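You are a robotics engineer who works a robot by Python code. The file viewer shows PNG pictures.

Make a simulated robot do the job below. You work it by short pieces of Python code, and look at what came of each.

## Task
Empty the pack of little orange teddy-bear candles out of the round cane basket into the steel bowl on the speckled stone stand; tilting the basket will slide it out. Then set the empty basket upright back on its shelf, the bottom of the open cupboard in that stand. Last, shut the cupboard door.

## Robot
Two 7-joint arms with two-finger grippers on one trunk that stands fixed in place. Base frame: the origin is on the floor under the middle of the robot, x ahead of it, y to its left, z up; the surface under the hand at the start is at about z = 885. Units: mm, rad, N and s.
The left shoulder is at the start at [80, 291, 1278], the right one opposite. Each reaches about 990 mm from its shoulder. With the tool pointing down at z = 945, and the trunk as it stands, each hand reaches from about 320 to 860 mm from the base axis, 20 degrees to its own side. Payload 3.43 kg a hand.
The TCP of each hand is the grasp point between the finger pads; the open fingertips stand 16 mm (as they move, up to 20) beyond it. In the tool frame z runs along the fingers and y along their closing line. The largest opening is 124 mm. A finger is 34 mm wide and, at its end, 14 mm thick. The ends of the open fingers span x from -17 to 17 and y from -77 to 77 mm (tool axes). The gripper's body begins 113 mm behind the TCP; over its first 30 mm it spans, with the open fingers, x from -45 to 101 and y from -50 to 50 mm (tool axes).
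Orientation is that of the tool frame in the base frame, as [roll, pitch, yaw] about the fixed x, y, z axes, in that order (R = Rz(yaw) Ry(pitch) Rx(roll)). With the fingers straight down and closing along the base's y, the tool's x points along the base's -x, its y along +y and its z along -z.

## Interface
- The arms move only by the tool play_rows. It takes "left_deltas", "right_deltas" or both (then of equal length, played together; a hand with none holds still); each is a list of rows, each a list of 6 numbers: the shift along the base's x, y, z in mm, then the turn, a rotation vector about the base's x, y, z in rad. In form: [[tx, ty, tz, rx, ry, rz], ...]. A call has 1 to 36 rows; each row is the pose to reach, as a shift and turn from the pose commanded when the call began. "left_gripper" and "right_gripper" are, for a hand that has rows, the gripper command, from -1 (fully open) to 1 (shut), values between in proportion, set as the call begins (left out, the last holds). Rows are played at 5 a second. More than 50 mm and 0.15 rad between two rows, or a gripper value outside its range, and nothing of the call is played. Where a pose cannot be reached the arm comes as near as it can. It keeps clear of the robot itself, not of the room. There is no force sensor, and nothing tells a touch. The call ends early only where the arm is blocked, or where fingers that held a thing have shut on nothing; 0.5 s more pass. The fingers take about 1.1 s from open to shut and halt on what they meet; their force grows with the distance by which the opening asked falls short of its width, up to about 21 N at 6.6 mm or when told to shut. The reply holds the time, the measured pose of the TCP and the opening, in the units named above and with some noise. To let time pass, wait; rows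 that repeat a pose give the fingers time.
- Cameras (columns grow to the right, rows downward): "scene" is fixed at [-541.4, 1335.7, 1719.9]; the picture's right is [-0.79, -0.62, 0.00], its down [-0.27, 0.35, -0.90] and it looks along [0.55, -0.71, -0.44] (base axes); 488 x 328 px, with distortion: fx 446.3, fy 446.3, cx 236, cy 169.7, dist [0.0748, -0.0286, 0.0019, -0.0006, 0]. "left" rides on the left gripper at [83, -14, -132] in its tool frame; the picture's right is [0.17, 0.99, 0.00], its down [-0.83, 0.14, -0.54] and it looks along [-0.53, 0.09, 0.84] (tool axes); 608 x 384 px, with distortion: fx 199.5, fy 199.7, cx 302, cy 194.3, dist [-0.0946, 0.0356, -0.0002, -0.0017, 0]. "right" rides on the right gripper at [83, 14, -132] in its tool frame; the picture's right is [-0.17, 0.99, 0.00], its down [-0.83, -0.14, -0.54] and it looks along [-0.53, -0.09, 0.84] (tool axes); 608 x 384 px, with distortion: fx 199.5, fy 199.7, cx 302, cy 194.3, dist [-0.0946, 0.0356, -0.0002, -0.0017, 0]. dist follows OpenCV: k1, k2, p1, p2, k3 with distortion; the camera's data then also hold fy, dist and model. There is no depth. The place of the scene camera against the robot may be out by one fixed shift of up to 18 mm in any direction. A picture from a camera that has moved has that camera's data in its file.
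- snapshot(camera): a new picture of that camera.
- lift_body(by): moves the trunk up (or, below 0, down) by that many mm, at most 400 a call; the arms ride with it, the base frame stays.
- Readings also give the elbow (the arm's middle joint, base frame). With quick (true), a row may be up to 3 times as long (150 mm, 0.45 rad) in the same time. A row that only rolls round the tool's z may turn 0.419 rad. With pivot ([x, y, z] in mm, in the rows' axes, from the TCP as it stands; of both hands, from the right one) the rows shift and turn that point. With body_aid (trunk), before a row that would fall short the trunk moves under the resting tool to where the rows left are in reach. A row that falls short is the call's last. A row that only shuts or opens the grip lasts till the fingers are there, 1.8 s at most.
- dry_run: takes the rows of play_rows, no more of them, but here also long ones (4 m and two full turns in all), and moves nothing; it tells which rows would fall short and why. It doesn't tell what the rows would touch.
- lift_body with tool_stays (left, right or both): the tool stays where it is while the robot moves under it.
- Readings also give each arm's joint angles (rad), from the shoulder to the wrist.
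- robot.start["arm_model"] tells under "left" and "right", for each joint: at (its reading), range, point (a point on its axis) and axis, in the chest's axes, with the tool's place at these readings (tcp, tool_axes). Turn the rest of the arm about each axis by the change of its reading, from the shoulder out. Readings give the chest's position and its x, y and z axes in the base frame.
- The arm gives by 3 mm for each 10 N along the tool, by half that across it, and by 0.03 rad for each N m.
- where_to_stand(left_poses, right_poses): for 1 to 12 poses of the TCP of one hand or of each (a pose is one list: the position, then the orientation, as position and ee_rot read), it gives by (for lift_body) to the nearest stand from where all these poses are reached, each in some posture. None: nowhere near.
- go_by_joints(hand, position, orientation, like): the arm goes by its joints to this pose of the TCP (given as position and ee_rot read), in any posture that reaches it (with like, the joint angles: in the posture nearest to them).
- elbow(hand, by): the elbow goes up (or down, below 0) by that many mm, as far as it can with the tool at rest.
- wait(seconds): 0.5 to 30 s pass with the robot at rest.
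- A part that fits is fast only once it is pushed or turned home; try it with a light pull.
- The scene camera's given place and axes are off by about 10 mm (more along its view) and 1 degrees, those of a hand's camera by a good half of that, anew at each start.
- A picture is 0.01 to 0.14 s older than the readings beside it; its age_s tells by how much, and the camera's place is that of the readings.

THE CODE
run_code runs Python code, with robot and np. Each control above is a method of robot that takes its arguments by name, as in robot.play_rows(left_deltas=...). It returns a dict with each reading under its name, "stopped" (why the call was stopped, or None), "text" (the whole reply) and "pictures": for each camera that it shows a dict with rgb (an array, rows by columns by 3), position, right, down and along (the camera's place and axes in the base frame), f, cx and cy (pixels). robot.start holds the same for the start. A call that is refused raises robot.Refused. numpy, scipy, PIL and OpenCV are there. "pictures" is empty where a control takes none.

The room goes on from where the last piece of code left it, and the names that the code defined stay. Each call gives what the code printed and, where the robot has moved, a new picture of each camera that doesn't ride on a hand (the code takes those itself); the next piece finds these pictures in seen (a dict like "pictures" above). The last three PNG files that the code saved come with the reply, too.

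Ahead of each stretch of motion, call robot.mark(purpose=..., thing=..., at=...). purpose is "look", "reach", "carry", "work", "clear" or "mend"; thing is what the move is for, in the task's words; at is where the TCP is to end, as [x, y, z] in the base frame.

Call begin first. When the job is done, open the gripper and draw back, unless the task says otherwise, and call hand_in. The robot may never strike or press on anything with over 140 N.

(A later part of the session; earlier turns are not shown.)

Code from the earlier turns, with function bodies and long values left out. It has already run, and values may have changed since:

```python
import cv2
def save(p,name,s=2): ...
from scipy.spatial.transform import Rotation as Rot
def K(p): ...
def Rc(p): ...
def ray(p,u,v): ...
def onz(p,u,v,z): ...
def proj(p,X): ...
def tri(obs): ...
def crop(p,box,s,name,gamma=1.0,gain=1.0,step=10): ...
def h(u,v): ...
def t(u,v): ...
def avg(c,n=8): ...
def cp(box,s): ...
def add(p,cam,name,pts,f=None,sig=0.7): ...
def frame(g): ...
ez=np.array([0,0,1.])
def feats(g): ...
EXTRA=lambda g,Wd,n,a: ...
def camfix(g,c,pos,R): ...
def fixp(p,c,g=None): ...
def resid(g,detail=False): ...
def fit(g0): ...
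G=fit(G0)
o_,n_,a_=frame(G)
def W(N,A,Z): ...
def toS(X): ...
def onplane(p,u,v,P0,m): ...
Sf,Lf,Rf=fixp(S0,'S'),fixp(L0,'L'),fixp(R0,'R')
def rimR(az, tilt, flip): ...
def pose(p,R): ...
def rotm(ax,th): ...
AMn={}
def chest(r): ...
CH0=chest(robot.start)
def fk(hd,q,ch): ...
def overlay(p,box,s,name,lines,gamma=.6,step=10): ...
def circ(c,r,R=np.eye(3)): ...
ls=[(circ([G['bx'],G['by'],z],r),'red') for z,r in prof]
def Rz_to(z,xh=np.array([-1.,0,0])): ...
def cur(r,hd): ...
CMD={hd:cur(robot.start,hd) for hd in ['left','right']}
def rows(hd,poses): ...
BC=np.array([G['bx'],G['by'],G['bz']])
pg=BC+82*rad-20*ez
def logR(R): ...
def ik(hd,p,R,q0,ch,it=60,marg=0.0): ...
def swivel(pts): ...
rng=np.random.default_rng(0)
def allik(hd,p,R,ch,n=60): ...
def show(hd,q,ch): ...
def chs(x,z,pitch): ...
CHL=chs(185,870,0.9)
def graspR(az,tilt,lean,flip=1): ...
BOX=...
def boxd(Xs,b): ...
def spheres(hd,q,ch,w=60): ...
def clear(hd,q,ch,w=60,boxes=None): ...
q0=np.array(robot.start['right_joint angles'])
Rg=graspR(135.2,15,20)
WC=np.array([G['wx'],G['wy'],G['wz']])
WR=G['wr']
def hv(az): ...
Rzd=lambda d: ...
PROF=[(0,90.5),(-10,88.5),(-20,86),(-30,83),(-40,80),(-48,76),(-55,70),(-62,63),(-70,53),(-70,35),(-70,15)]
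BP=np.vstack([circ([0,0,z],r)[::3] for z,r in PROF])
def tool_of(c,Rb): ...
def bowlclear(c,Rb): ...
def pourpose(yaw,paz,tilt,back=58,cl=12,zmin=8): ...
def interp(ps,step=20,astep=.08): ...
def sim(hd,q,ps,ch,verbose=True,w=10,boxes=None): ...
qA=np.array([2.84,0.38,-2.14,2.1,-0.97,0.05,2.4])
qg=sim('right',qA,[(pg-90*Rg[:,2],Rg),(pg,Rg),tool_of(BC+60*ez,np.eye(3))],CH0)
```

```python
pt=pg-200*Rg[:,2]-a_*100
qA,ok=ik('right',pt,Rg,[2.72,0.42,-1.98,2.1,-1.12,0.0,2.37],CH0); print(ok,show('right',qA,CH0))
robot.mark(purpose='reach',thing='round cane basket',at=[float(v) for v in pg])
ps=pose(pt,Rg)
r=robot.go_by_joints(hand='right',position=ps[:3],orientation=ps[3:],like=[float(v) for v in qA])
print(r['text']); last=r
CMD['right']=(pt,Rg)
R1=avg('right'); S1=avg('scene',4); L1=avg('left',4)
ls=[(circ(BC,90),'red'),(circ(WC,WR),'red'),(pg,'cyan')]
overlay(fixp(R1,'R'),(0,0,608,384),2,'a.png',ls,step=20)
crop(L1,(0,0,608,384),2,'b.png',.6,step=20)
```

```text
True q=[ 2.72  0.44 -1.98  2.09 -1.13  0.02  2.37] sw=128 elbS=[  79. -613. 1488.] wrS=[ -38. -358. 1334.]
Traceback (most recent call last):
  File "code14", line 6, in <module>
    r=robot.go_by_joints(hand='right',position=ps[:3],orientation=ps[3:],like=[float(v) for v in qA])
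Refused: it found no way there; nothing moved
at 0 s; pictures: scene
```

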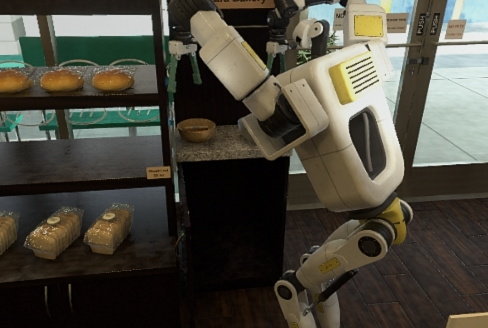

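```python
def jeval(hd,q0,q1,ch):
    ss=np.linspace(0,1,21); path=np.array([fk(hd,q0+(q1-q0)*s,ch)[0] for s in ss])
    u=(path[-1]-path[0]);Ln=np.linalg.norm(u);u/=Ln; d=path-path[0]
    return round(np.linalg.norm(d-np.outer(np.clip(d@u,0,Ln),u),axis=1).max()),round(np.linalg.norm(d-np.outer(ss*Ln,u),axis=1).max()),round(min(path[0,2],path[-1,2])-path[:,2].min()),round(np.linalg.norm(np.diff(path,axis=0),axis=1).sum())
def manifold(hd,q,ch,step=.08,n=40):
    p,R,_,_=fk(hd,q,ch); out=[q]; m=AMn[hd]
    for sg in (1,-1):
        qq=q.copy(); prev=None; br=[]
        for k in range(n):
            pp,RR,pts,axs=fk(hd,qq,ch); J=np.vstack([np.cross(axs,pp-pts).T/300,axs.T]); v=np.linalg.svd(J)[2][-1]
            v=v*np.sign(v@prev) if prev is not None else v*sg*np.sign(v[2]); prev=v
            q2=qq+step*v
            if (q2<m['rng'][:,0]).any() or (q2>m['rng'][:,1]).any(): break
            qq,ok=ik(hd,p,R,q2,ch)
            if not ok: break
            br.append(qq)
        out=out+br if sg==1 else br[::-1]+out
    return out
print(jeval('right',q0,qA,CH0))
res=[]
for N in (-60,-10,40):
  for A in (-350,-280,-200):
    for z in (1060,1110,1170):
      for lean in (20,35):
        Rt=graspR(135.2,15,lean); q1,ok=ik('right',W(N,A,z),Rt,qA,CH0)
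        if not ok: continue
        M=manifold('right',q1,CH0,.15)
        e=[(jeval('right',q0,q,CH0),N,A,z,lean,q) for q in M[:2]]
        res.append(min(e,key=lambda x:x[0][1]))
res.sort(key=lambda x:x[0][1])
for e in res[:30]: print(e[:5],show('right',e[5],CH0))
```

```text
(190, 245, 35, 695)
((162, 203, 7, 778), -60, -350, 1060, 20) q=[ 2.91  0.26 -2.21  2.46 -0.87 -0.15  2.78] sw=146 elbS=[  15. -587. 1547.] wrS=[-120. -434. 1282.]
((159, 203, 5, 700), -60, -350, 1110, 20) q=[ 2.95  0.36 -2.06  2.45 -0.98  0.01  2.75] sw=140 elbS=[  25. -626. 1555.] wrS=[-120. -434. 1332.]
((170, 204, 12, 773), -10, -350, 1060, 20) q=[ 2.95  0.34 -2.37  2.4  -0.76 -0.14  2.58] sw=147 elbS=[  29. -619. 1549.] wrS=[ -70. -434. 1282.]
((160, 208, 24, 612), -60, -350, 1170, 20) q=[ 2.92  0.46 -1.81  2.39 -1.19  0.2   2.68] sw=130 elbS=[  47. -655. 1543.] wrS=[-120. -434. 1392.]
((181, 209, 20, 744), 40, -350, 1060, 20) q=[ 2.93  0.44 -2.43  2.31 -0.75 -0.11  2.39] sw=143 elbS=[  55. -651. 1533.] wrS=[ -20. -434. 1282.]
((171, 210, 10, 672), -10, -350, 1110, 20) q=[ 2.93  0.47 -2.14  2.38 -0.98  0.01  2.55] sw=136 elbS=[  53. -659. 1537.] wrS=[ -70. -434. 1332.]
((166, 213, 17, 855), -10, -280, 1060, 20) q=[ 2.95  0.15 -2.43  2.19 -0.63 -0.04  2.58] sw=154 elbS=[ -13. -564. 1558.] wrS=[ -70. -364. 1282.]
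((160, 216, 9, 851), -60, -280, 1060, 20) q=[ 2.92  0.1  -2.28  2.25 -0.74 -0.06  2.72] sw=152 elbS=[ -23. -544. 1554.] wrS=[-120. -364. 1282.]
((172, 216, 38, 601), -10, -350, 1170, 20) q=[ 2.9   0.56 -1.89  2.33 -1.2   0.17  2.5 ] sw=126 elbS=[  68. -684. 1525.] wrS=[ -70. -434. 1392.]
((176, 216, 27, 831), 40, -280, 1060, 20) q=[ 2.92  0.24 -2.49  2.12 -0.61 -0.02  2.43] sw=152 elbS=[  16. -585. 1545.] wrS=[ -20. -364. 1282.]
((183, 217, 22, 659), 40, -350, 1110, 20) q=[ 2.92  0.57 -2.2   2.29 -0.98  0.01  2.37] sw=133 elbS=[  73. -687. 1519.] wrS=[ -20. -434. 1332.]
((159, 218, 8, 774), -60, -280, 1110, 20) q=[ 2.95  0.2  -2.15  2.23 -0.87  0.06  2.68] sw=147 elbS=[  -9. -579. 1563.] wrS=[-120. -364. 1332.]
((172, 218, 15, 849), -10, -280, 1060, 35) q=[ 2.94  0.25 -2.54  2.35 -0.42 -0.41  2.47] sw=152 elbS=[  15. -593. 1550.] wrS=[ -62. -421. 1254.]
((182, 219, 47, 617), 40, -350, 1170, 20) q=[ 2.96  0.62 -2.05  2.24 -1.11  0.17  2.33] sw=127 elbS=[  70. -711. 1526.] wrS=[ -20. -434. 1392.]
((166, 220, 10, 864), -60, -280, 1060, 35) q=[ 2.93  0.16 -2.4   2.41 -0.56 -0.46  2.67] sw=153 elbS=[  -7. -563. 1553.] wrS=[-112. -421. 1254.]
((176, 220, 35, 594), -10, -350, 1170, 35) q=[ 2.96  0.72 -1.99  2.5  -1.   -0.1   2.48] sw=123 elbS=[  83. -745. 1509.] wrS=[ -62. -491. 1364.]
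((192, 220, 13, 712), 40, -350, 1060, 35) q=[ 2.93  0.63 -2.55  2.43 -0.53 -0.41  2.19] sw=137 elbS=[  87. -711. 1504.] wrS=[ -12. -491. 1254.]
((175, 220, 27, 764), 40, -280, 1110, 20) q=[ 2.96  0.32 -2.36  2.1  -0.75  0.09  2.39] sw=146 elbS=[  23. -618. 1554.] wrS=[ -20. -364. 1332.]
((169, 222, 14, 750), -10, -280, 1110, 20) q=[ 2.93  0.29 -2.22  2.17 -0.86  0.06  2.53] sw=144 elbS=[  19. -601. 1551.] wrS=[ -70. -364. 1332.]
((168, 222, 34, 983), -10, -200, 1060, 20) q=[ 2.96 -0.1  -2.56  1.95 -0.41  0.11  2.63] sw=167 elbS=[ -80. -501. 1559.] wrS=[ -70. -284. 1283.]
((156, 226, 19, 973), -60, -200, 1060, 20) q=[ 2.96 -0.12 -2.43  1.99 -0.52  0.08  2.72] sw=164 elbS=[ -91. -495. 1558.] wrS=[-120. -284. 1282.]
((192, 226, 22, 637), 40, -350, 1110, 35) q=[ 2.94  0.75 -2.32  2.43 -0.77 -0.26  2.24] sw=128 elbS=[  94. -751. 1492.] wrS=[ -12. -491. 1304.]
((173, 227, 11, 744), -10, -280, 1110, 35) q=[ 2.95  0.41 -2.33  2.35 -0.65 -0.28  2.47] sw=142 elbS=[  41. -643. 1545.] wrS=[ -62. -421. 1304.]
((167, 228, 5, 755), -60, -280, 1110, 35) q=[ 2.92  0.32 -2.18  2.41 -0.78 -0.31  2.67] sw=142 elbS=[  26. -610. 1548.] wrS=[-112. -421. 1304.]
((164, 228, 30, 687), -60, -280, 1170, 20) q=[ 2.92  0.31 -1.92  2.18 -1.09  0.19  2.61] sw=137 elbS=[  17. -606. 1555.] wrS=[-120. -364. 1392.]
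((190, 228, 44, 589), 40, -350, 1170, 35) q=[ 2.93  0.83 -2.05  2.4  -0.99 -0.08  2.27] sw=119 elbS=[  98. -776. 1482.] wrS=[ -12. -491. 1364.]
((186, 229, 17, 776), 40, -280, 1060, 35) q=[ 2.87  0.43 -2.52  2.26 -0.47 -0.35  2.28] sw=143 elbS=[  65. -638. 1517.] wrS=[ -12. -421. 1254.]
((179, 231, 53, 694), 40, -280, 1170, 20) q=[ 2.95  0.43 -2.14  2.05 -0.99  0.2   2.32] sw=136 elbS=[  42. -647. 1546.] wrS=[ -20. -364. 1392.]
((177, 231, 41, 921), 40, -200, 1060, 20) q=[ 2.88  0.04 -2.54  1.88 -0.5   0.12  2.47] sw=160 elbS=[ -27. -520. 1540.] wrS=[ -20. -284. 1283.]
((173, 232, 44, 677), -10, -280, 1170, 20) q=[ 2.9   0.39 -1.99  2.12 -1.09  0.18  2.45] sw=134 elbS=[  39. -627. 1542.] wrS=[ -70. -364. 1392.]
at 0 s; pictures: none, as the robot has not moved
```

```python
done=False
for N,A,z in [(-10,-280,1100),(-30,-280,1090),(-30,-320,1090),(-50,-350,1090)]:
    pt=W(N,A,z); q1,ok=ik('right',pt,Rg,qA,CH0); M=[q for q in manifold('right',q1,CH0,.05) if q[0]<2.86]
    q1=M[0]; print((N,A,z),jeval('right',q0,q1,CH0),show('right',q1,CH0),min(clear('right',q0+(q1-q0)*s,CH0,124)[0] for s in np.linspace(0,1,21)))
    ps=pose(pt,Rg)
    try:
        r=robot.go_by_joints(hand='right',position=ps[:3],orientation=ps[3:],like=[float(v) for v in q1]); done=True; break
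    except robot.Refused as e: print('refused',e)
if done:
    print(r['text']); last=r
    CMD['right']=(pt,Rg)
    R1=avg('right'); S1=avg('scene',4); L1=avg('left',4)
    ls=[(circ(BC,90),'red'),(circ(WC,WR),'red'),(pg,'cyan')]
    overlay(fixp(R1,'R'),(0,0,608,384),2,'a.png',ls,step=20)
    crop(L1,(0,0,608,384),2,'b.png',.6,step=20)
```

```text
(-10, -280, 1100) (174, 230, 12, 731) q=[ 2.85  0.33 -2.14  2.17 -0.95  0.02  2.51] sw=139 elbS=[  39. -597. 1529.] wrS=[ -70. -364. 1322.] (103, 'tower', 'body')
refused it found no way there; nothing moved
(-30, -280, 1090) (172, 228, 9, 745) q=[ 2.84  0.28 -2.13  2.2  -0.95 -0.01  2.58] sw=140 elbS=[  31. -582. 1529.] wrS=[ -90. -364. 1312.] (105, 'tower', 'body')
refused it found no way there; nothing moved
(-30, -320, 1090) (171, 219, 8, 708) q=[ 2.85  0.37 -2.1   2.33 -0.99 -0.04  2.62] sw=138 elbS=[  47. -610. 1527.] wrS=[ -90. -404. 1312.] (112, 'tower', 'body')
refused it found no way there; nothing moved
(-50, -350, 1090) (166, 209, 5, 692) q=[ 2.86  0.38 -2.05  2.44 -1.04 -0.06  2.72] sw=137 elbS=[  48. -618. 1529.] wrS=[-110. -434. 1312.] (115, 'tower', 'body')
refused it found no way there; nothing moved
at 0 s; pictures: scene
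```

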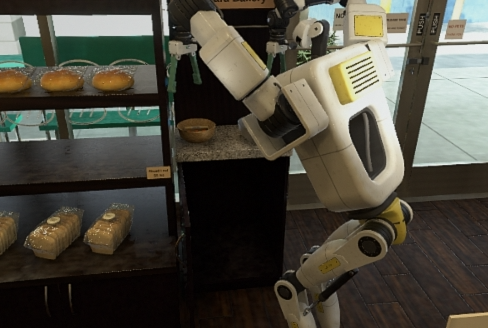

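```python
from scipy.optimize import minimize
p_start,R_start=fk('right',q0,CH0)[:2]; ppre=pg-100*Rg[:,2]
ss=np.linspace(0,1,13)
def jinfo(q1):
    F_=[fk('right',q0+(q1-q0)*s,CH0) for s in ss]; path=np.array([f[0] for f in F_]); 
    dev=np.linalg.norm(path-(path[0]+np.outer(ss,path[-1]-path[0])),axis=1).max()
    Ln=np.linalg.norm(np.diff(path,axis=0),axis=1).sum()+np.linalg.norm(ppre-path[-1])
    ang=sum(np.linalg.norm(logR(F_[i+1][1]@F_[i][1].T)) for i in range(len(ss)-1))+np.linalg.norm(logR(Rg@F_[-1][1].T))
    sink=min(path[0,2],path[-1,2])-path[:,2].min()
    return dev,Ln,ang,sink,path
def cost(q1,wa):
    dev,Ln,ang,sink,path=jinfo(q1)
    return Ln+wa*ang+3*max(0,dev-130)+5*max(0,sink-15)+5*max(0,1070-path[:,2].min())
for q2max,wa in [(1.2,150),(1.2,400),(0.9,150),(0.9,400)]:
    b=[(1.6,2.8),(0,q2max),(-2.4,2.4),(.5,2.42),(-1.38,1.38),(-1.2,1.2),(-2.9,2.9)]
    s=minimize(cost,[2.4,q2max-.1,-1.6,2.3,-1,0.2,2.5],args=(wa,),bounds=b,method='SLSQP')
    dev,Ln,ang,sink,path=jinfo(s.x); R=fk('right',s.x,CH0)[1]
    print(q2max,wa,round(dev),round(Ln),round(ang,2),round(sink),show('right',s.x,CH0),toS(path[-1]),toS(o_+100*R[:,2])); print(path[::2].round().tolist())
print('head',onplane(Sf,305,35,[0,0,0],np.array([0,1,0])))
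```

```text
1.2 150 130 737 2.23 0 q=[ 1.6   1.2  -0.05  2.42 -1.38  0.61  2.33] sw=55 elbS=[ 125. -879. 1244.] wrS=[  49. -652. 1427.] [ -22.  -464.1 1286.3] [-28.9  76.5 -57.6]
[[492.0, -331.0, 1189.0], [469.0, -393.0, 1231.0], [443.0, -423.0, 1246.0], [428.0, -418.0, 1247.0], [424.0, -382.0, 1249.0], [422.0, -323.0, 1263.0], [409.0, -251.0, 1286.0]]
1.2 400 165 707 1.98 10 q=[ 1.6   1.2  -0.34  2.42 -1.38  0.29  2.13] sw=67 elbS=[ 127. -872. 1238.] wrS=[  59. -607. 1366.] [  27.  -427.4 1201.6] [-13.2  73.1 -66.9]
[[492.0, -331.0, 1189.0], [474.0, -413.0, 1218.0], [452.0, -456.0, 1216.0], [443.0, -456.0, 1197.0], [451.0, -416.0, 1181.0], [465.0, -346.0, 1183.0], [470.0, -260.0, 1202.0]]
0.9 150 193 825 2.36 15 q=[ 2.64  0.9  -1.47  2.42 -1.38  0.52  2.39] sw=100 elbS=[ 129. -768. 1424.] wrS=[ -24. -508. 1404.] [ -46.9 -446.4 1167.6] [ -9.2  25.1 -96.4]
[[492.0, -331.0, 1189.0], [451.0, -453.0, 1223.0], [414.0, -481.0, 1194.0], [416.0, -424.0, 1159.0], [426.0, -325.0, 1154.0], [416.0, -242.0, 1163.0], [404.0, -221.0, 1168.0]]
0.9 400 219 818 2.09 15 q=[ 2.47  0.9  -1.56  2.42 -1.38  0.12  2.33] sw=103 elbS=[ 145. -752. 1381.] wrS=[  -6. -495. 1328.] [   8.3 -412.  1098.2] [  6.   34.  -93.8]
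[[492.0, -331.0, 1189.0], [458.0, -467.0, 1209.0], [425.0, -510.0, 1164.0], [431.0, -460.0, 1107.0], [454.0, -359.0, 1083.0], [463.0, -267.0, 1087.0], [468.0, -236.0, 1098.0]]
head [ 179.9   -0.  1446. ]
at 0 s; pictures: none, as the robot has not moved
```

```python
done=False
for q1 in [[1.7,1.15,-0.5,2.38,-1.3,0.2,2.15],[1.6,1.2,-0.34,2.42,-1.35,0.29,2.13],[1.6,1.2,-0.15,2.42,-1.35,0.5,2.27]]:
    q1=np.array(q1); pt,Rt=fk('right',q1,CH0)[:2]
    print(pt,jeval('right',q0,q1,CH0),show('right',q1,CH0),min(clear('right',q0+(q1-q0)*s,CH0,124)[0] for s in np.linspace(0,1,21)))
    sim('right',q1,[(ppre,Rg),(pg,Rg)],CH0)
    ps=pose(pt,Rt)
    try:
        r=robot.go_by_joints(hand='right',position=ps[:3],orientation=ps[3:],like=[float(v) for v in q1]); done=True; break
    except robot.Refused as e: print('refused',e)
if done:
    print(r['text']); last=r
    CMD['right']=(pt,Rt)
    R1=avg('right'); S1=avg('scene',4); L1=avg('left',4)
    ls=[(circ(BC,90),'red'),(circ(WC,WR),'red'),(pg,'cyan')]
    overlay(fixp(R1,'R'),(0,0,608,384),2,'a.png',ls,step=20)
    crop(L1,(0,0,608,384),2,'b.png',.6,step=20)
```

```text
[ 496.  -230.6 1211.9] (145, 186, 11, 415) q=[ 1.7   1.15 -0.5   2.38 -1.3   0.2   2.15] sw=70 elbS=[ 137. -849. 1243.] wrS=[  59. -577. 1365.] (107, 'tower', 'finger')
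   0 True q=[ 2.1   0.24 -1.48  1.49 -1.46 -0.36  1.95] sw=100 elbS=[  86. -498. 1293.] wrS=[ -14. -224. 1244.] (105, 'tower', 'upper')
   1 True q=[ 1.98  0.18 -1.56  1.26 -1.24 -0.42  1.74] sw=102 elbS=[  72. -482. 1243.] wrS=[  11. -189. 1153.] (28, 'slab', 'finger')
clock: 6.2
left_position: [567.1, 170.5, 1255.6]
left_ee_rot: [-3.141, 0.0, -3.141]
left_width: 124.1
left_joint angles: [2.918, 0.246, -2.058, 1.47, -1.461, 0.829, 2.632]
left_elbow: [342.5, 355.4, 1553.6]
right_position: [497.2, -229.6, 1211.0]
right_ee_rot: [2.849, 0.863, -2.557]
right_width: 124.1
right_joint angles: [1.778, 1.196, -0.616, 2.379, -1.229, 0.202, 2.15]
right_elbow: [239.2, -640.7, 1256.3]
trunk travel left (down, up): [-434.0, 157.0]
chest position: [63.7, -0.4, 1288.6]
chest axes: [[0.877, 0.0, -0.4805], [0.0, 1.0, 0.0], [0.4805, 0.0, 0.877]]
at 6 s; pictures: scene, a.png, b.png
```

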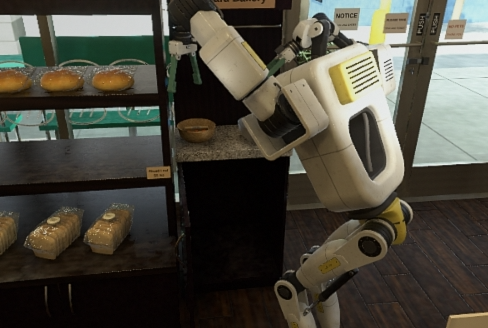

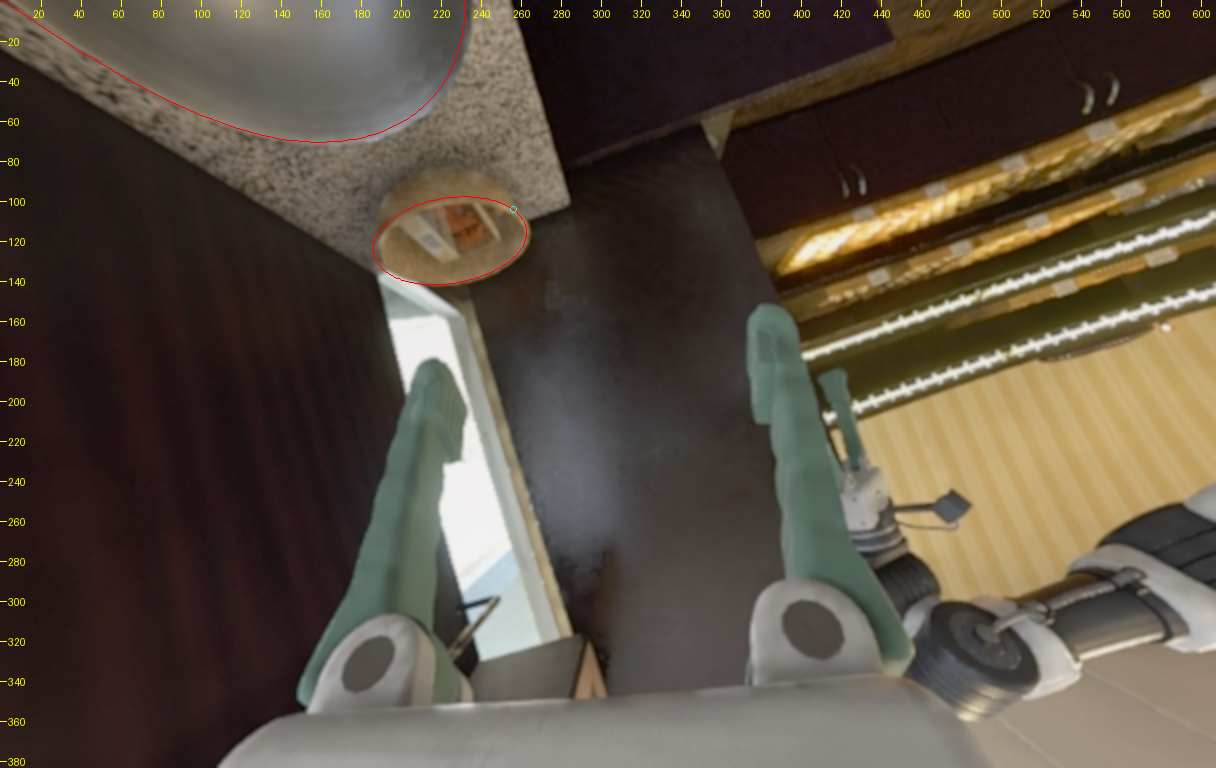

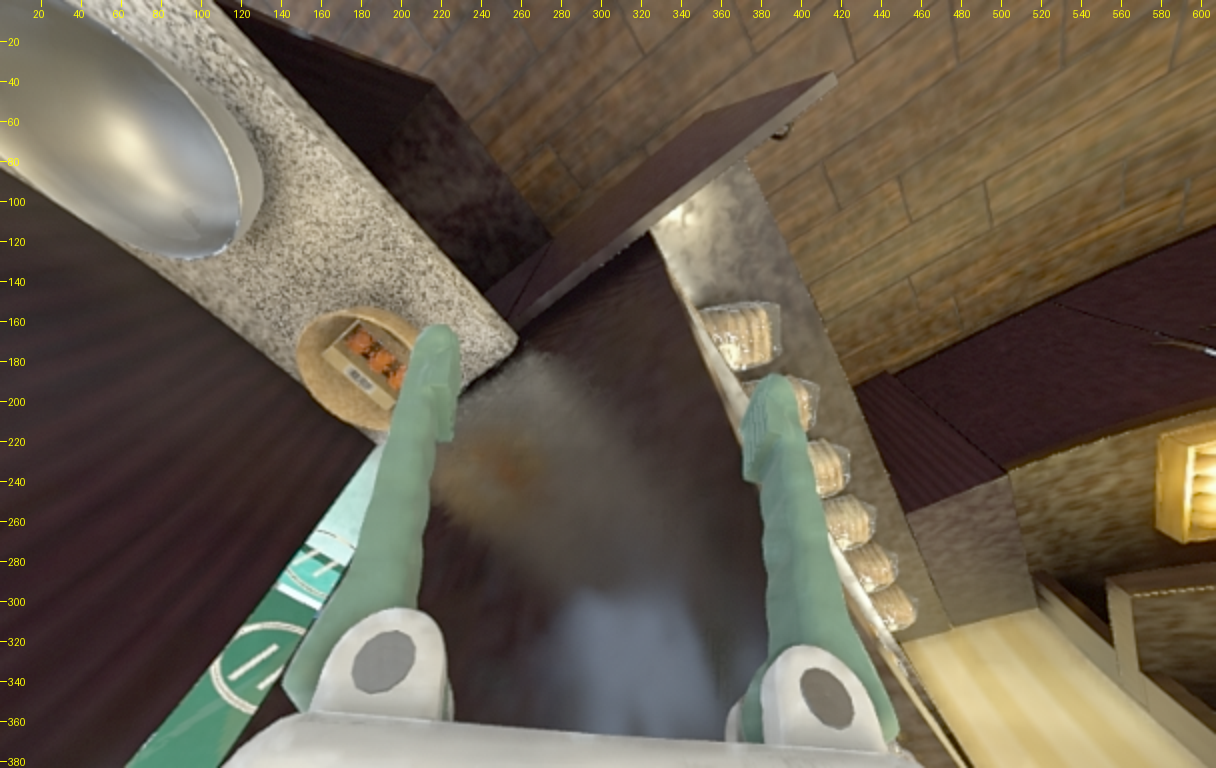

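```python
from scipy.interpolate import CubicSpline, PchipInterpolator
def smooth(start,wps,v=38,w=.11,n=None):
    ps=[start]+list(wps); R0_=start[1]
    X=np.array([np.r_[toS(p),logR(R@R0_.T)] for p,R in ps])
    seg=[max(np.linalg.norm(b[0]-a[0])/v,np.linalg.norm(logR(b[1]@a[1].T))/w,1e-3) for a,b in zip(ps[:-1],ps[1:])]
    T=np.r_[0,np.cumsum(seg)]; sp=PchipInterpolator(T,X)
    n=n or int(np.ceil(T[-1]))+3
    k=np.arange(n)+.5; vel=np.minimum(1,np.minimum(k,n-k)/2.5); s=np.cumsum(vel)/vel.sum()*T[-1]
    return [(W(*x[:3]),Rot.from_rotvec(x[3:]).as_matrix()@R0_) for x in sp(s)]
def steps(hd,ps):
    ps=[CMD[hd]]+ps; return len(ps)-1,round(max(np.linalg.norm(b[0]-a[0]) for a,b in zip(ps[:-1],ps[1:])),1),round(max(np.linalg.norm(logR(b[1]@a[1].T)) for a,b in zip(ps[:-1],ps[1:])),3)
def dry(**kw): return robot.dry_run(**{hd+'_deltas':rows(hd,ps) for hd,ps in kw.items()})['text']
def play(left=None,right=None,**kw):
    global last
    a={}
    for hd,ps in (('left',left),('right',right)):
        if ps is not None: a[hd+'_deltas']=rows(hd,ps)
    r=robot.play_rows(**a,**kw); last=r
    for hd,ps in (('left',left),('right',right)):
        if ps is not None:
            p,R=cur(r,hd); print(hd,'err',p-ps[-1][0],round(np.linalg.norm(logR(R@ps[-1][1].T)),3),show(hd,r[hd+'_joint angles'],chest(r)))
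            CMD[hd]=ps[-1] if r['stopped'] is None else (p,R)
    print(r['stopped']); print(r['text']); return r
ppre=pg-70*Rg[:,2]
path=smooth(CMD['right'],[(pg-150*Rg[:,2]-25*a_,graspR(135.2,14,24)),(ppre,Rg)])
print(steps('right',path)); d=dry(right=path+[(pg,Rg)]); print(d)
if 'fall short' not in d or 'none' in d.lower():
    robot.mark(purpose='reach',thing='round cane basket',at=[float(v) for v in pg])
    play(right=path,right_gripper=0.53)
    R2=avg('right'); S2=avg('scene',4); L2=avg('left',4)
    ls=[(circ(BC,90),'red'),(circ(WC,WR),'red'),(pg,'cyan'),(cur(last,'right')[0],'yellow')]
    overlay(fixp(R2,'R'),(100,20,420,260),4,'a.png',ls,step=20)
    overlay(fixp(L2,'L'),(80,100,300,260),6,'b.png',ls,step=20)
```

```text
(13, np.float64(34.1), np.float64(0.112))
every row is in reach
right err [1.2 0.3 0.7] 0.002 q=[ 2.27  0.2  -1.85  1.49 -1.16 -0.17  2.02] sw=119 elbS=[  75. -492. 1347.] wrS=[  -4. -213. 1217.]
None
clock: 9.3
left_position: [567.0, 170.6, 1255.8]
left_ee_rot: [-3.141, 0.0, -3.141]
left_width: 124.1
left_joint angles: [2.922, 0.246, -2.063, 1.471, -1.456, 0.833, 2.634]
left_elbow: [344.1, 357.7, 1552.3]
right_position: [699.7, -66.4, 994.6]
right_ee_rot: [-2.864, 0.338, -2.257]
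right_width: 29.4
right_joint angles: [2.272, 0.204, -1.852, 1.485, -1.159, -0.173, 2.018]
right_elbow: [459.1, -337.8, 1348.2]
right joints allow a turn about the tool's z of: [1.047, -3.665]
trunk travel left (down, up): [-434.0, 157.0]
chest position: [63.6, -0.3, 1288.7]
chest axes: [[0.8771, 0.0, -0.4803], [0.0, 1.0, -0.0001], [0.4803, 0.0001, 0.8771]]
at 9 s; pictures: scene, a.png, b.png
```

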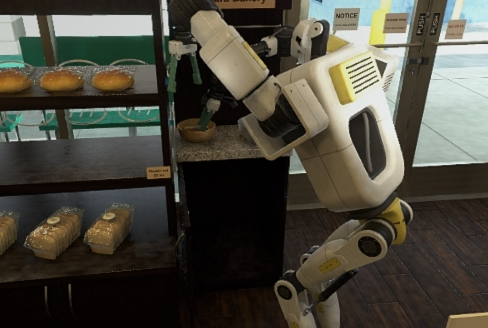

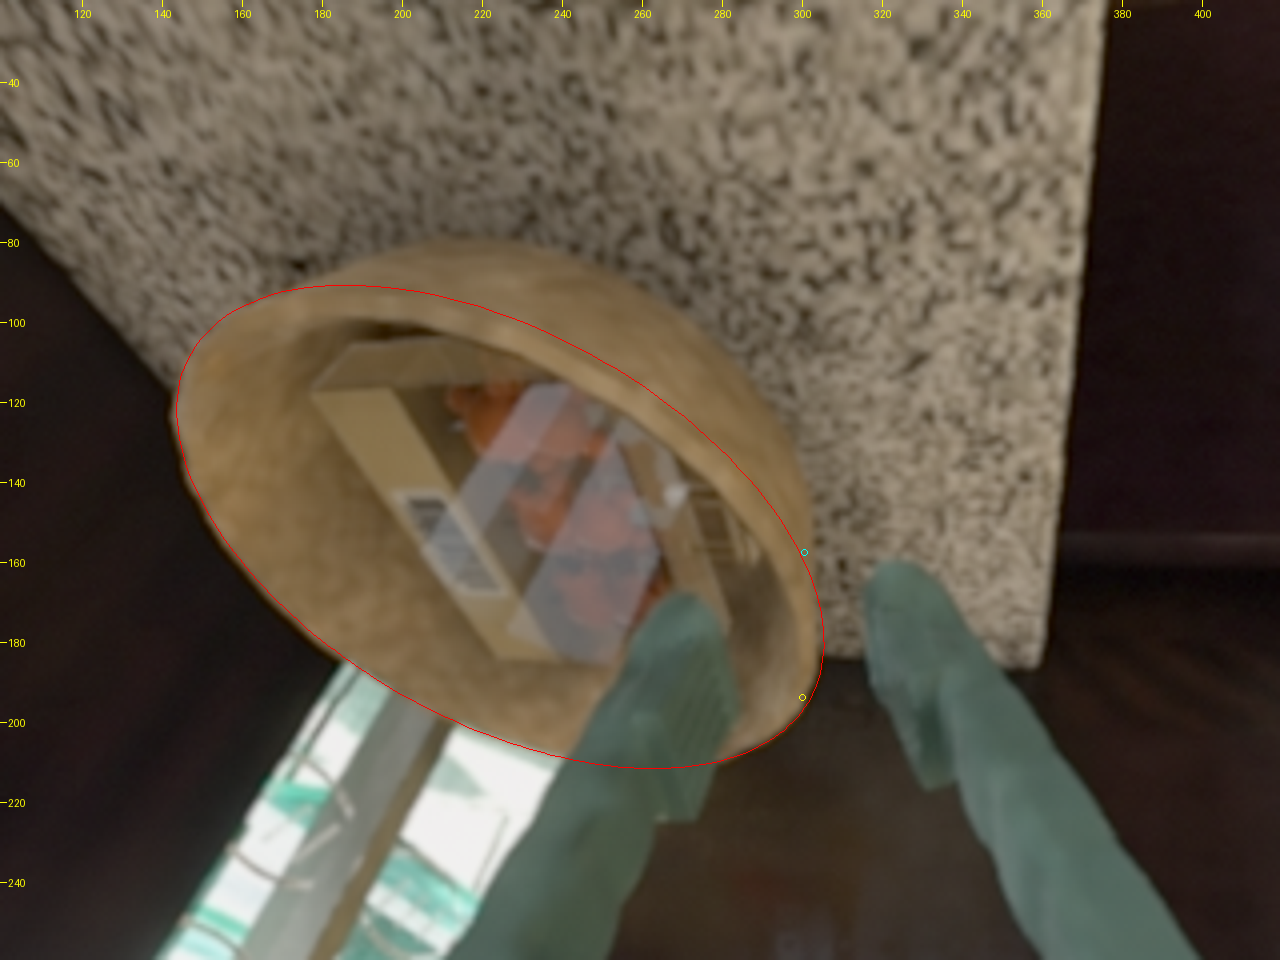

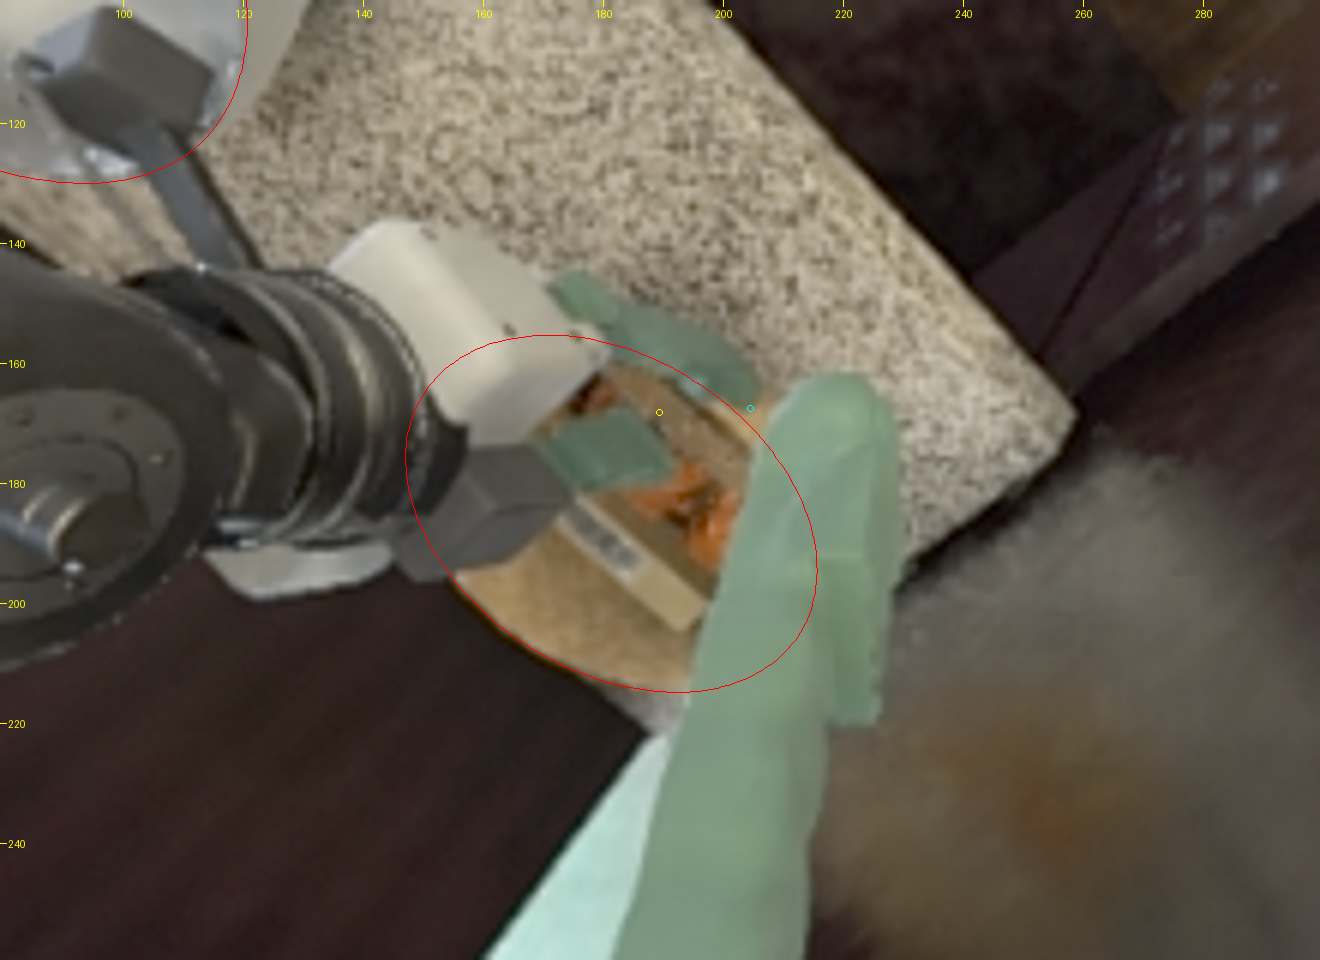

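```python
pg2=pg+np.array([-1.,0,0])
play(right=smooth(CMD['right'],[(pg2,Rg)],v=22))
R3=avg('right',3); crop(R3,(100,60,420,330),3,'a.png',.6,step=20)
if last['stopped'] is None and np.linalg.norm(cur(last,'right')[0]-pg2)<3:
    play(right=[CMD['right']],right_gripper=1.0)
    R4=avg('right'); S4=avg('scene',4)
    overlay(fixp(R4,'R'),(100,60,420,330),4,'b.png',[(circ(BC,90),'red'),(cur(last,'right')[0],'yellow')],step=20)
    overlay(fixp(S4,'S'),(160,90,250,160),10,'c.png',[(circ(BC,90),'red')])
```

```text
right err [ 0.6  1.6 -1.7] 0.002 q=[ 2.15  0.15 -1.89  1.32 -1.06 -0.21  1.91] sw=120 elbS=[  65. -472. 1301.] wrS=[  10. -189. 1153.]
None
clock: 10.9
left_position: [567.1, 170.5, 1255.8]
left_ee_rot: [-3.141, 0.0, -3.141]
left_width: 124.1
left_joint angles: [2.922, 0.246, -2.063, 1.471, -1.456, 0.833, 2.634]
left_elbow: [344.1, 357.7, 1552.3]
right_position: [727.1, -60.1, 928.7]
right_ee_rot: [-2.864, 0.338, -2.257]
right_width: 29.4
right_joint angles: [2.155, 0.148, -1.894, 1.316, -1.059, -0.209, 1.906]
right_elbow: [464.9, -316.3, 1299.7]
right joints allow a turn about the tool's z of: [1.396, -5.236]
trunk travel left (down, up): [-434.0, 157.0]
chest position: [63.6, -0.4, 1288.7]
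chest axes: [[0.8771, 0.0, -0.4804], [0.0, 1.0, 0.0], [0.4804, 0.0, 0.8771]]
right err [ 0.6 -0.9  0.1] 0.002 q=[ 2.15  0.15 -1.89  1.32 -1.06 -0.21  1.9 ] sw=120 elbS=[  66. -472. 1301.] wrS=[  11. -190. 1153.]
None
clock: 12.1
left_position: [567.1, 170.5, 1255.7]
left_ee_rot: [-3.141, 0.0, -3.141]
left_width: 124.1
left_joint angles: [2.922, 0.246, -2.063, 1.471, -1.456, 0.833, 2.634]
left_elbow: [344.1, 357.7, 1552.3]
right_position: [727.1, -62.6, 930.5]
right_ee_rot: [-2.862, 0.338, -2.257]
right_width: 6.8
right_joint angles: [2.155, 0.15, -1.894, 1.316, -1.058, -0.209, 1.902]
right_elbow: [464.9, -316.3, 1299.7]
right joints allow a turn about the tool's z of: [1.396, -5.236]
trunk travel left (down, up): [-434.0, 157.0]
chest position: [63.6, -0.4, 1288.7]
chest axes: [[0.877, 0.0, -0.4804], [0.0, 1.0, 0.0], [0.4804, 0.0, 0.877]]
at 12 s; pictures: scene, a.png, b.png, c.png
```

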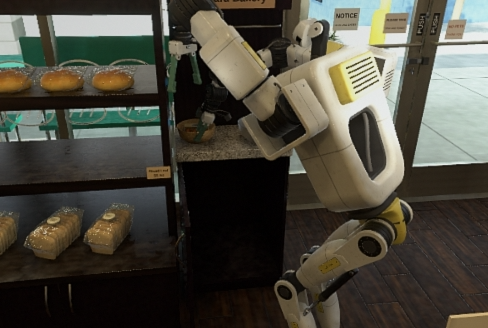

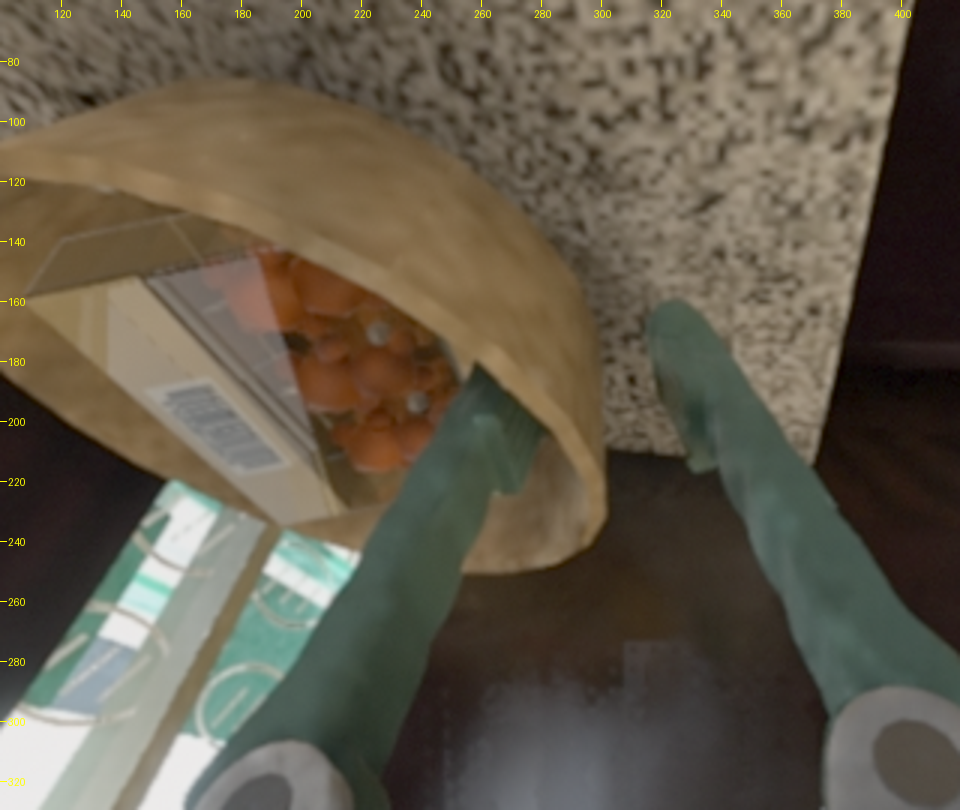

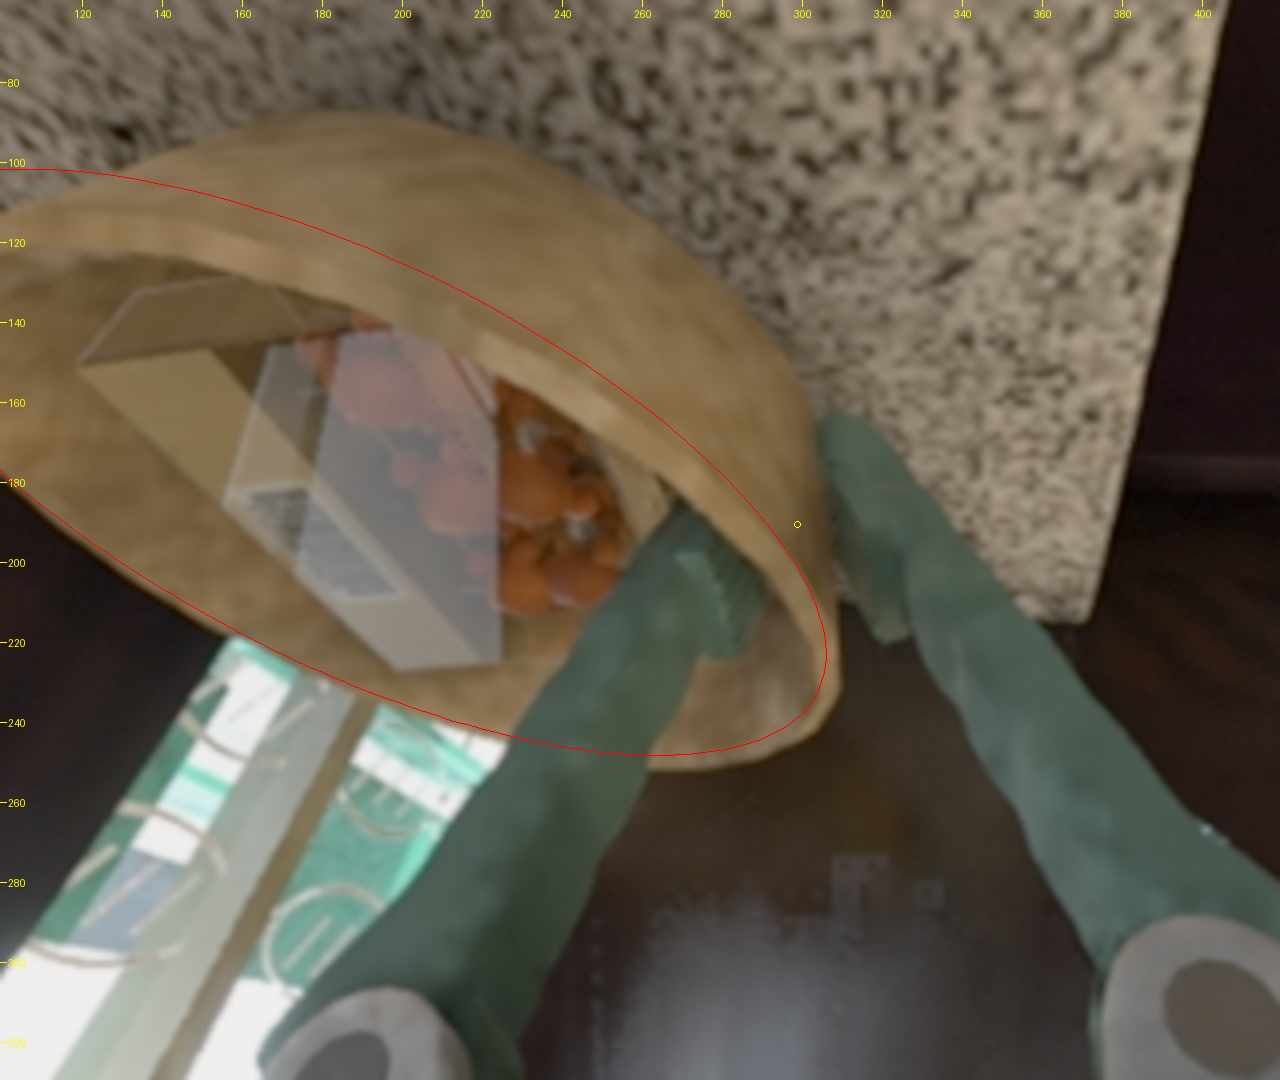

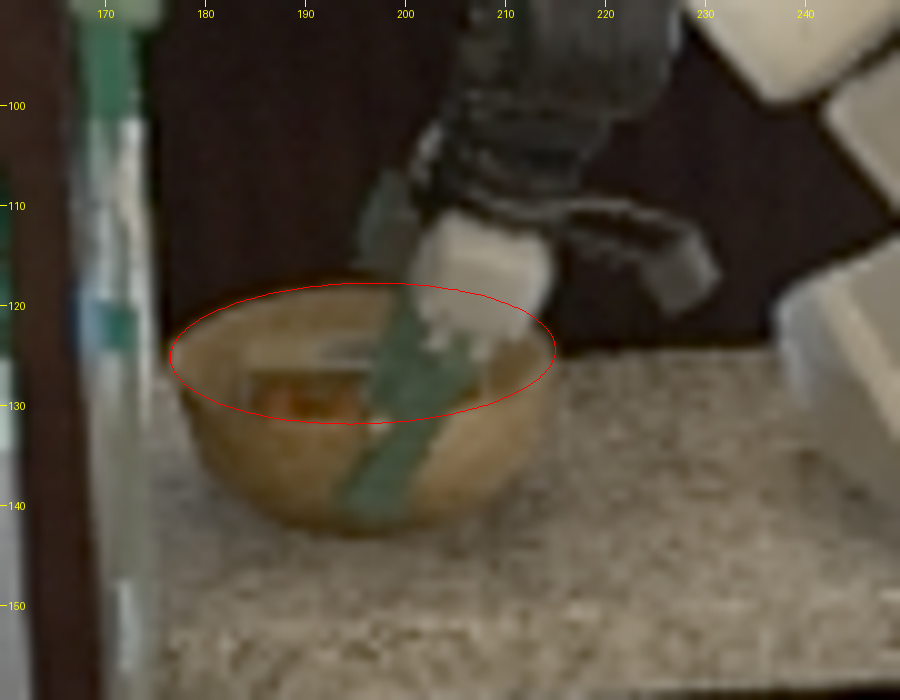

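```python
pg=pg2
wp=[tool_of(BC+30*ez-4*a_,np.eye(3)),tool_of(BC+75*ez-30*a_-8*n_,Rzd(-4))]
pp_=tool_of(*pourpose(-45,-90,45)[:2])[0]
robot.mark(purpose='carry',thing='round cane basket',at=[float(v) for v in pp_])
play(right=smooth(CMD['right'],wp,v=20))
R5=avg('right'); S5=avg('scene',4); L5=avg('left',4)
def basket_of(r):
    p,R=cur(r,'right'); Rb=R@Rg.T; return p-Rb@(pg-BC),Rb
c,Rb=basket_of(last)
ls=[(circ(c,90,Rb),'red'),(circ(WC,WR),'red')]
overlay(fixp(R5,'R'),(0,0,400,300),3,'a.png',ls,step=20)
overlay(fixp(S5,'S'),(160,80,260,160),10,'b.png',ls)
overlay(fixp(L5,'L'),(80,100,260,240),6,'c.png',ls)
```

```text
right err [-0.3  0.2 -1.3] 0.005 q=[ 2.27  0.2  -1.82  1.46 -1.21 -0.18  2.07] sw=119 elbS=[  73. -490. 1348.] wrS=[  -2. -210. 1229.]
None
clock: 14.2
left_position: [567.4, 170.4, 1255.6]
left_ee_rot: [-3.141, 0.0, -3.141]
left_width: 124.1
left_joint angles: [2.92, 0.246, -2.063, 1.471, -1.454, 0.833, 2.634]
left_elbow: [344.1, 357.7, 1552.3]
right_position: [703.5, -73.2, 1004.1]
right_ee_rot: [-2.866, 0.341, -2.328]
right_width: 6.8
right_joint angles: [2.274, 0.199, -1.82, 1.461, -1.206, -0.176, 2.066]
right_elbow: [456.3, -336.8, 1348.7]
right joints allow a turn about the tool's z of: [1.047, -3.665]
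trunk travel left (down, up): [-434.0, 157.0]
chest position: [63.9, -0.5, 1288.8]
chest axes: [[0.877, 0.0, -0.4804], [0.0, 1.0, 0.0], [0.4804, 0.0, 0.877]]
at 14 s; pictures: scene, a.png, b.png, c.png
```

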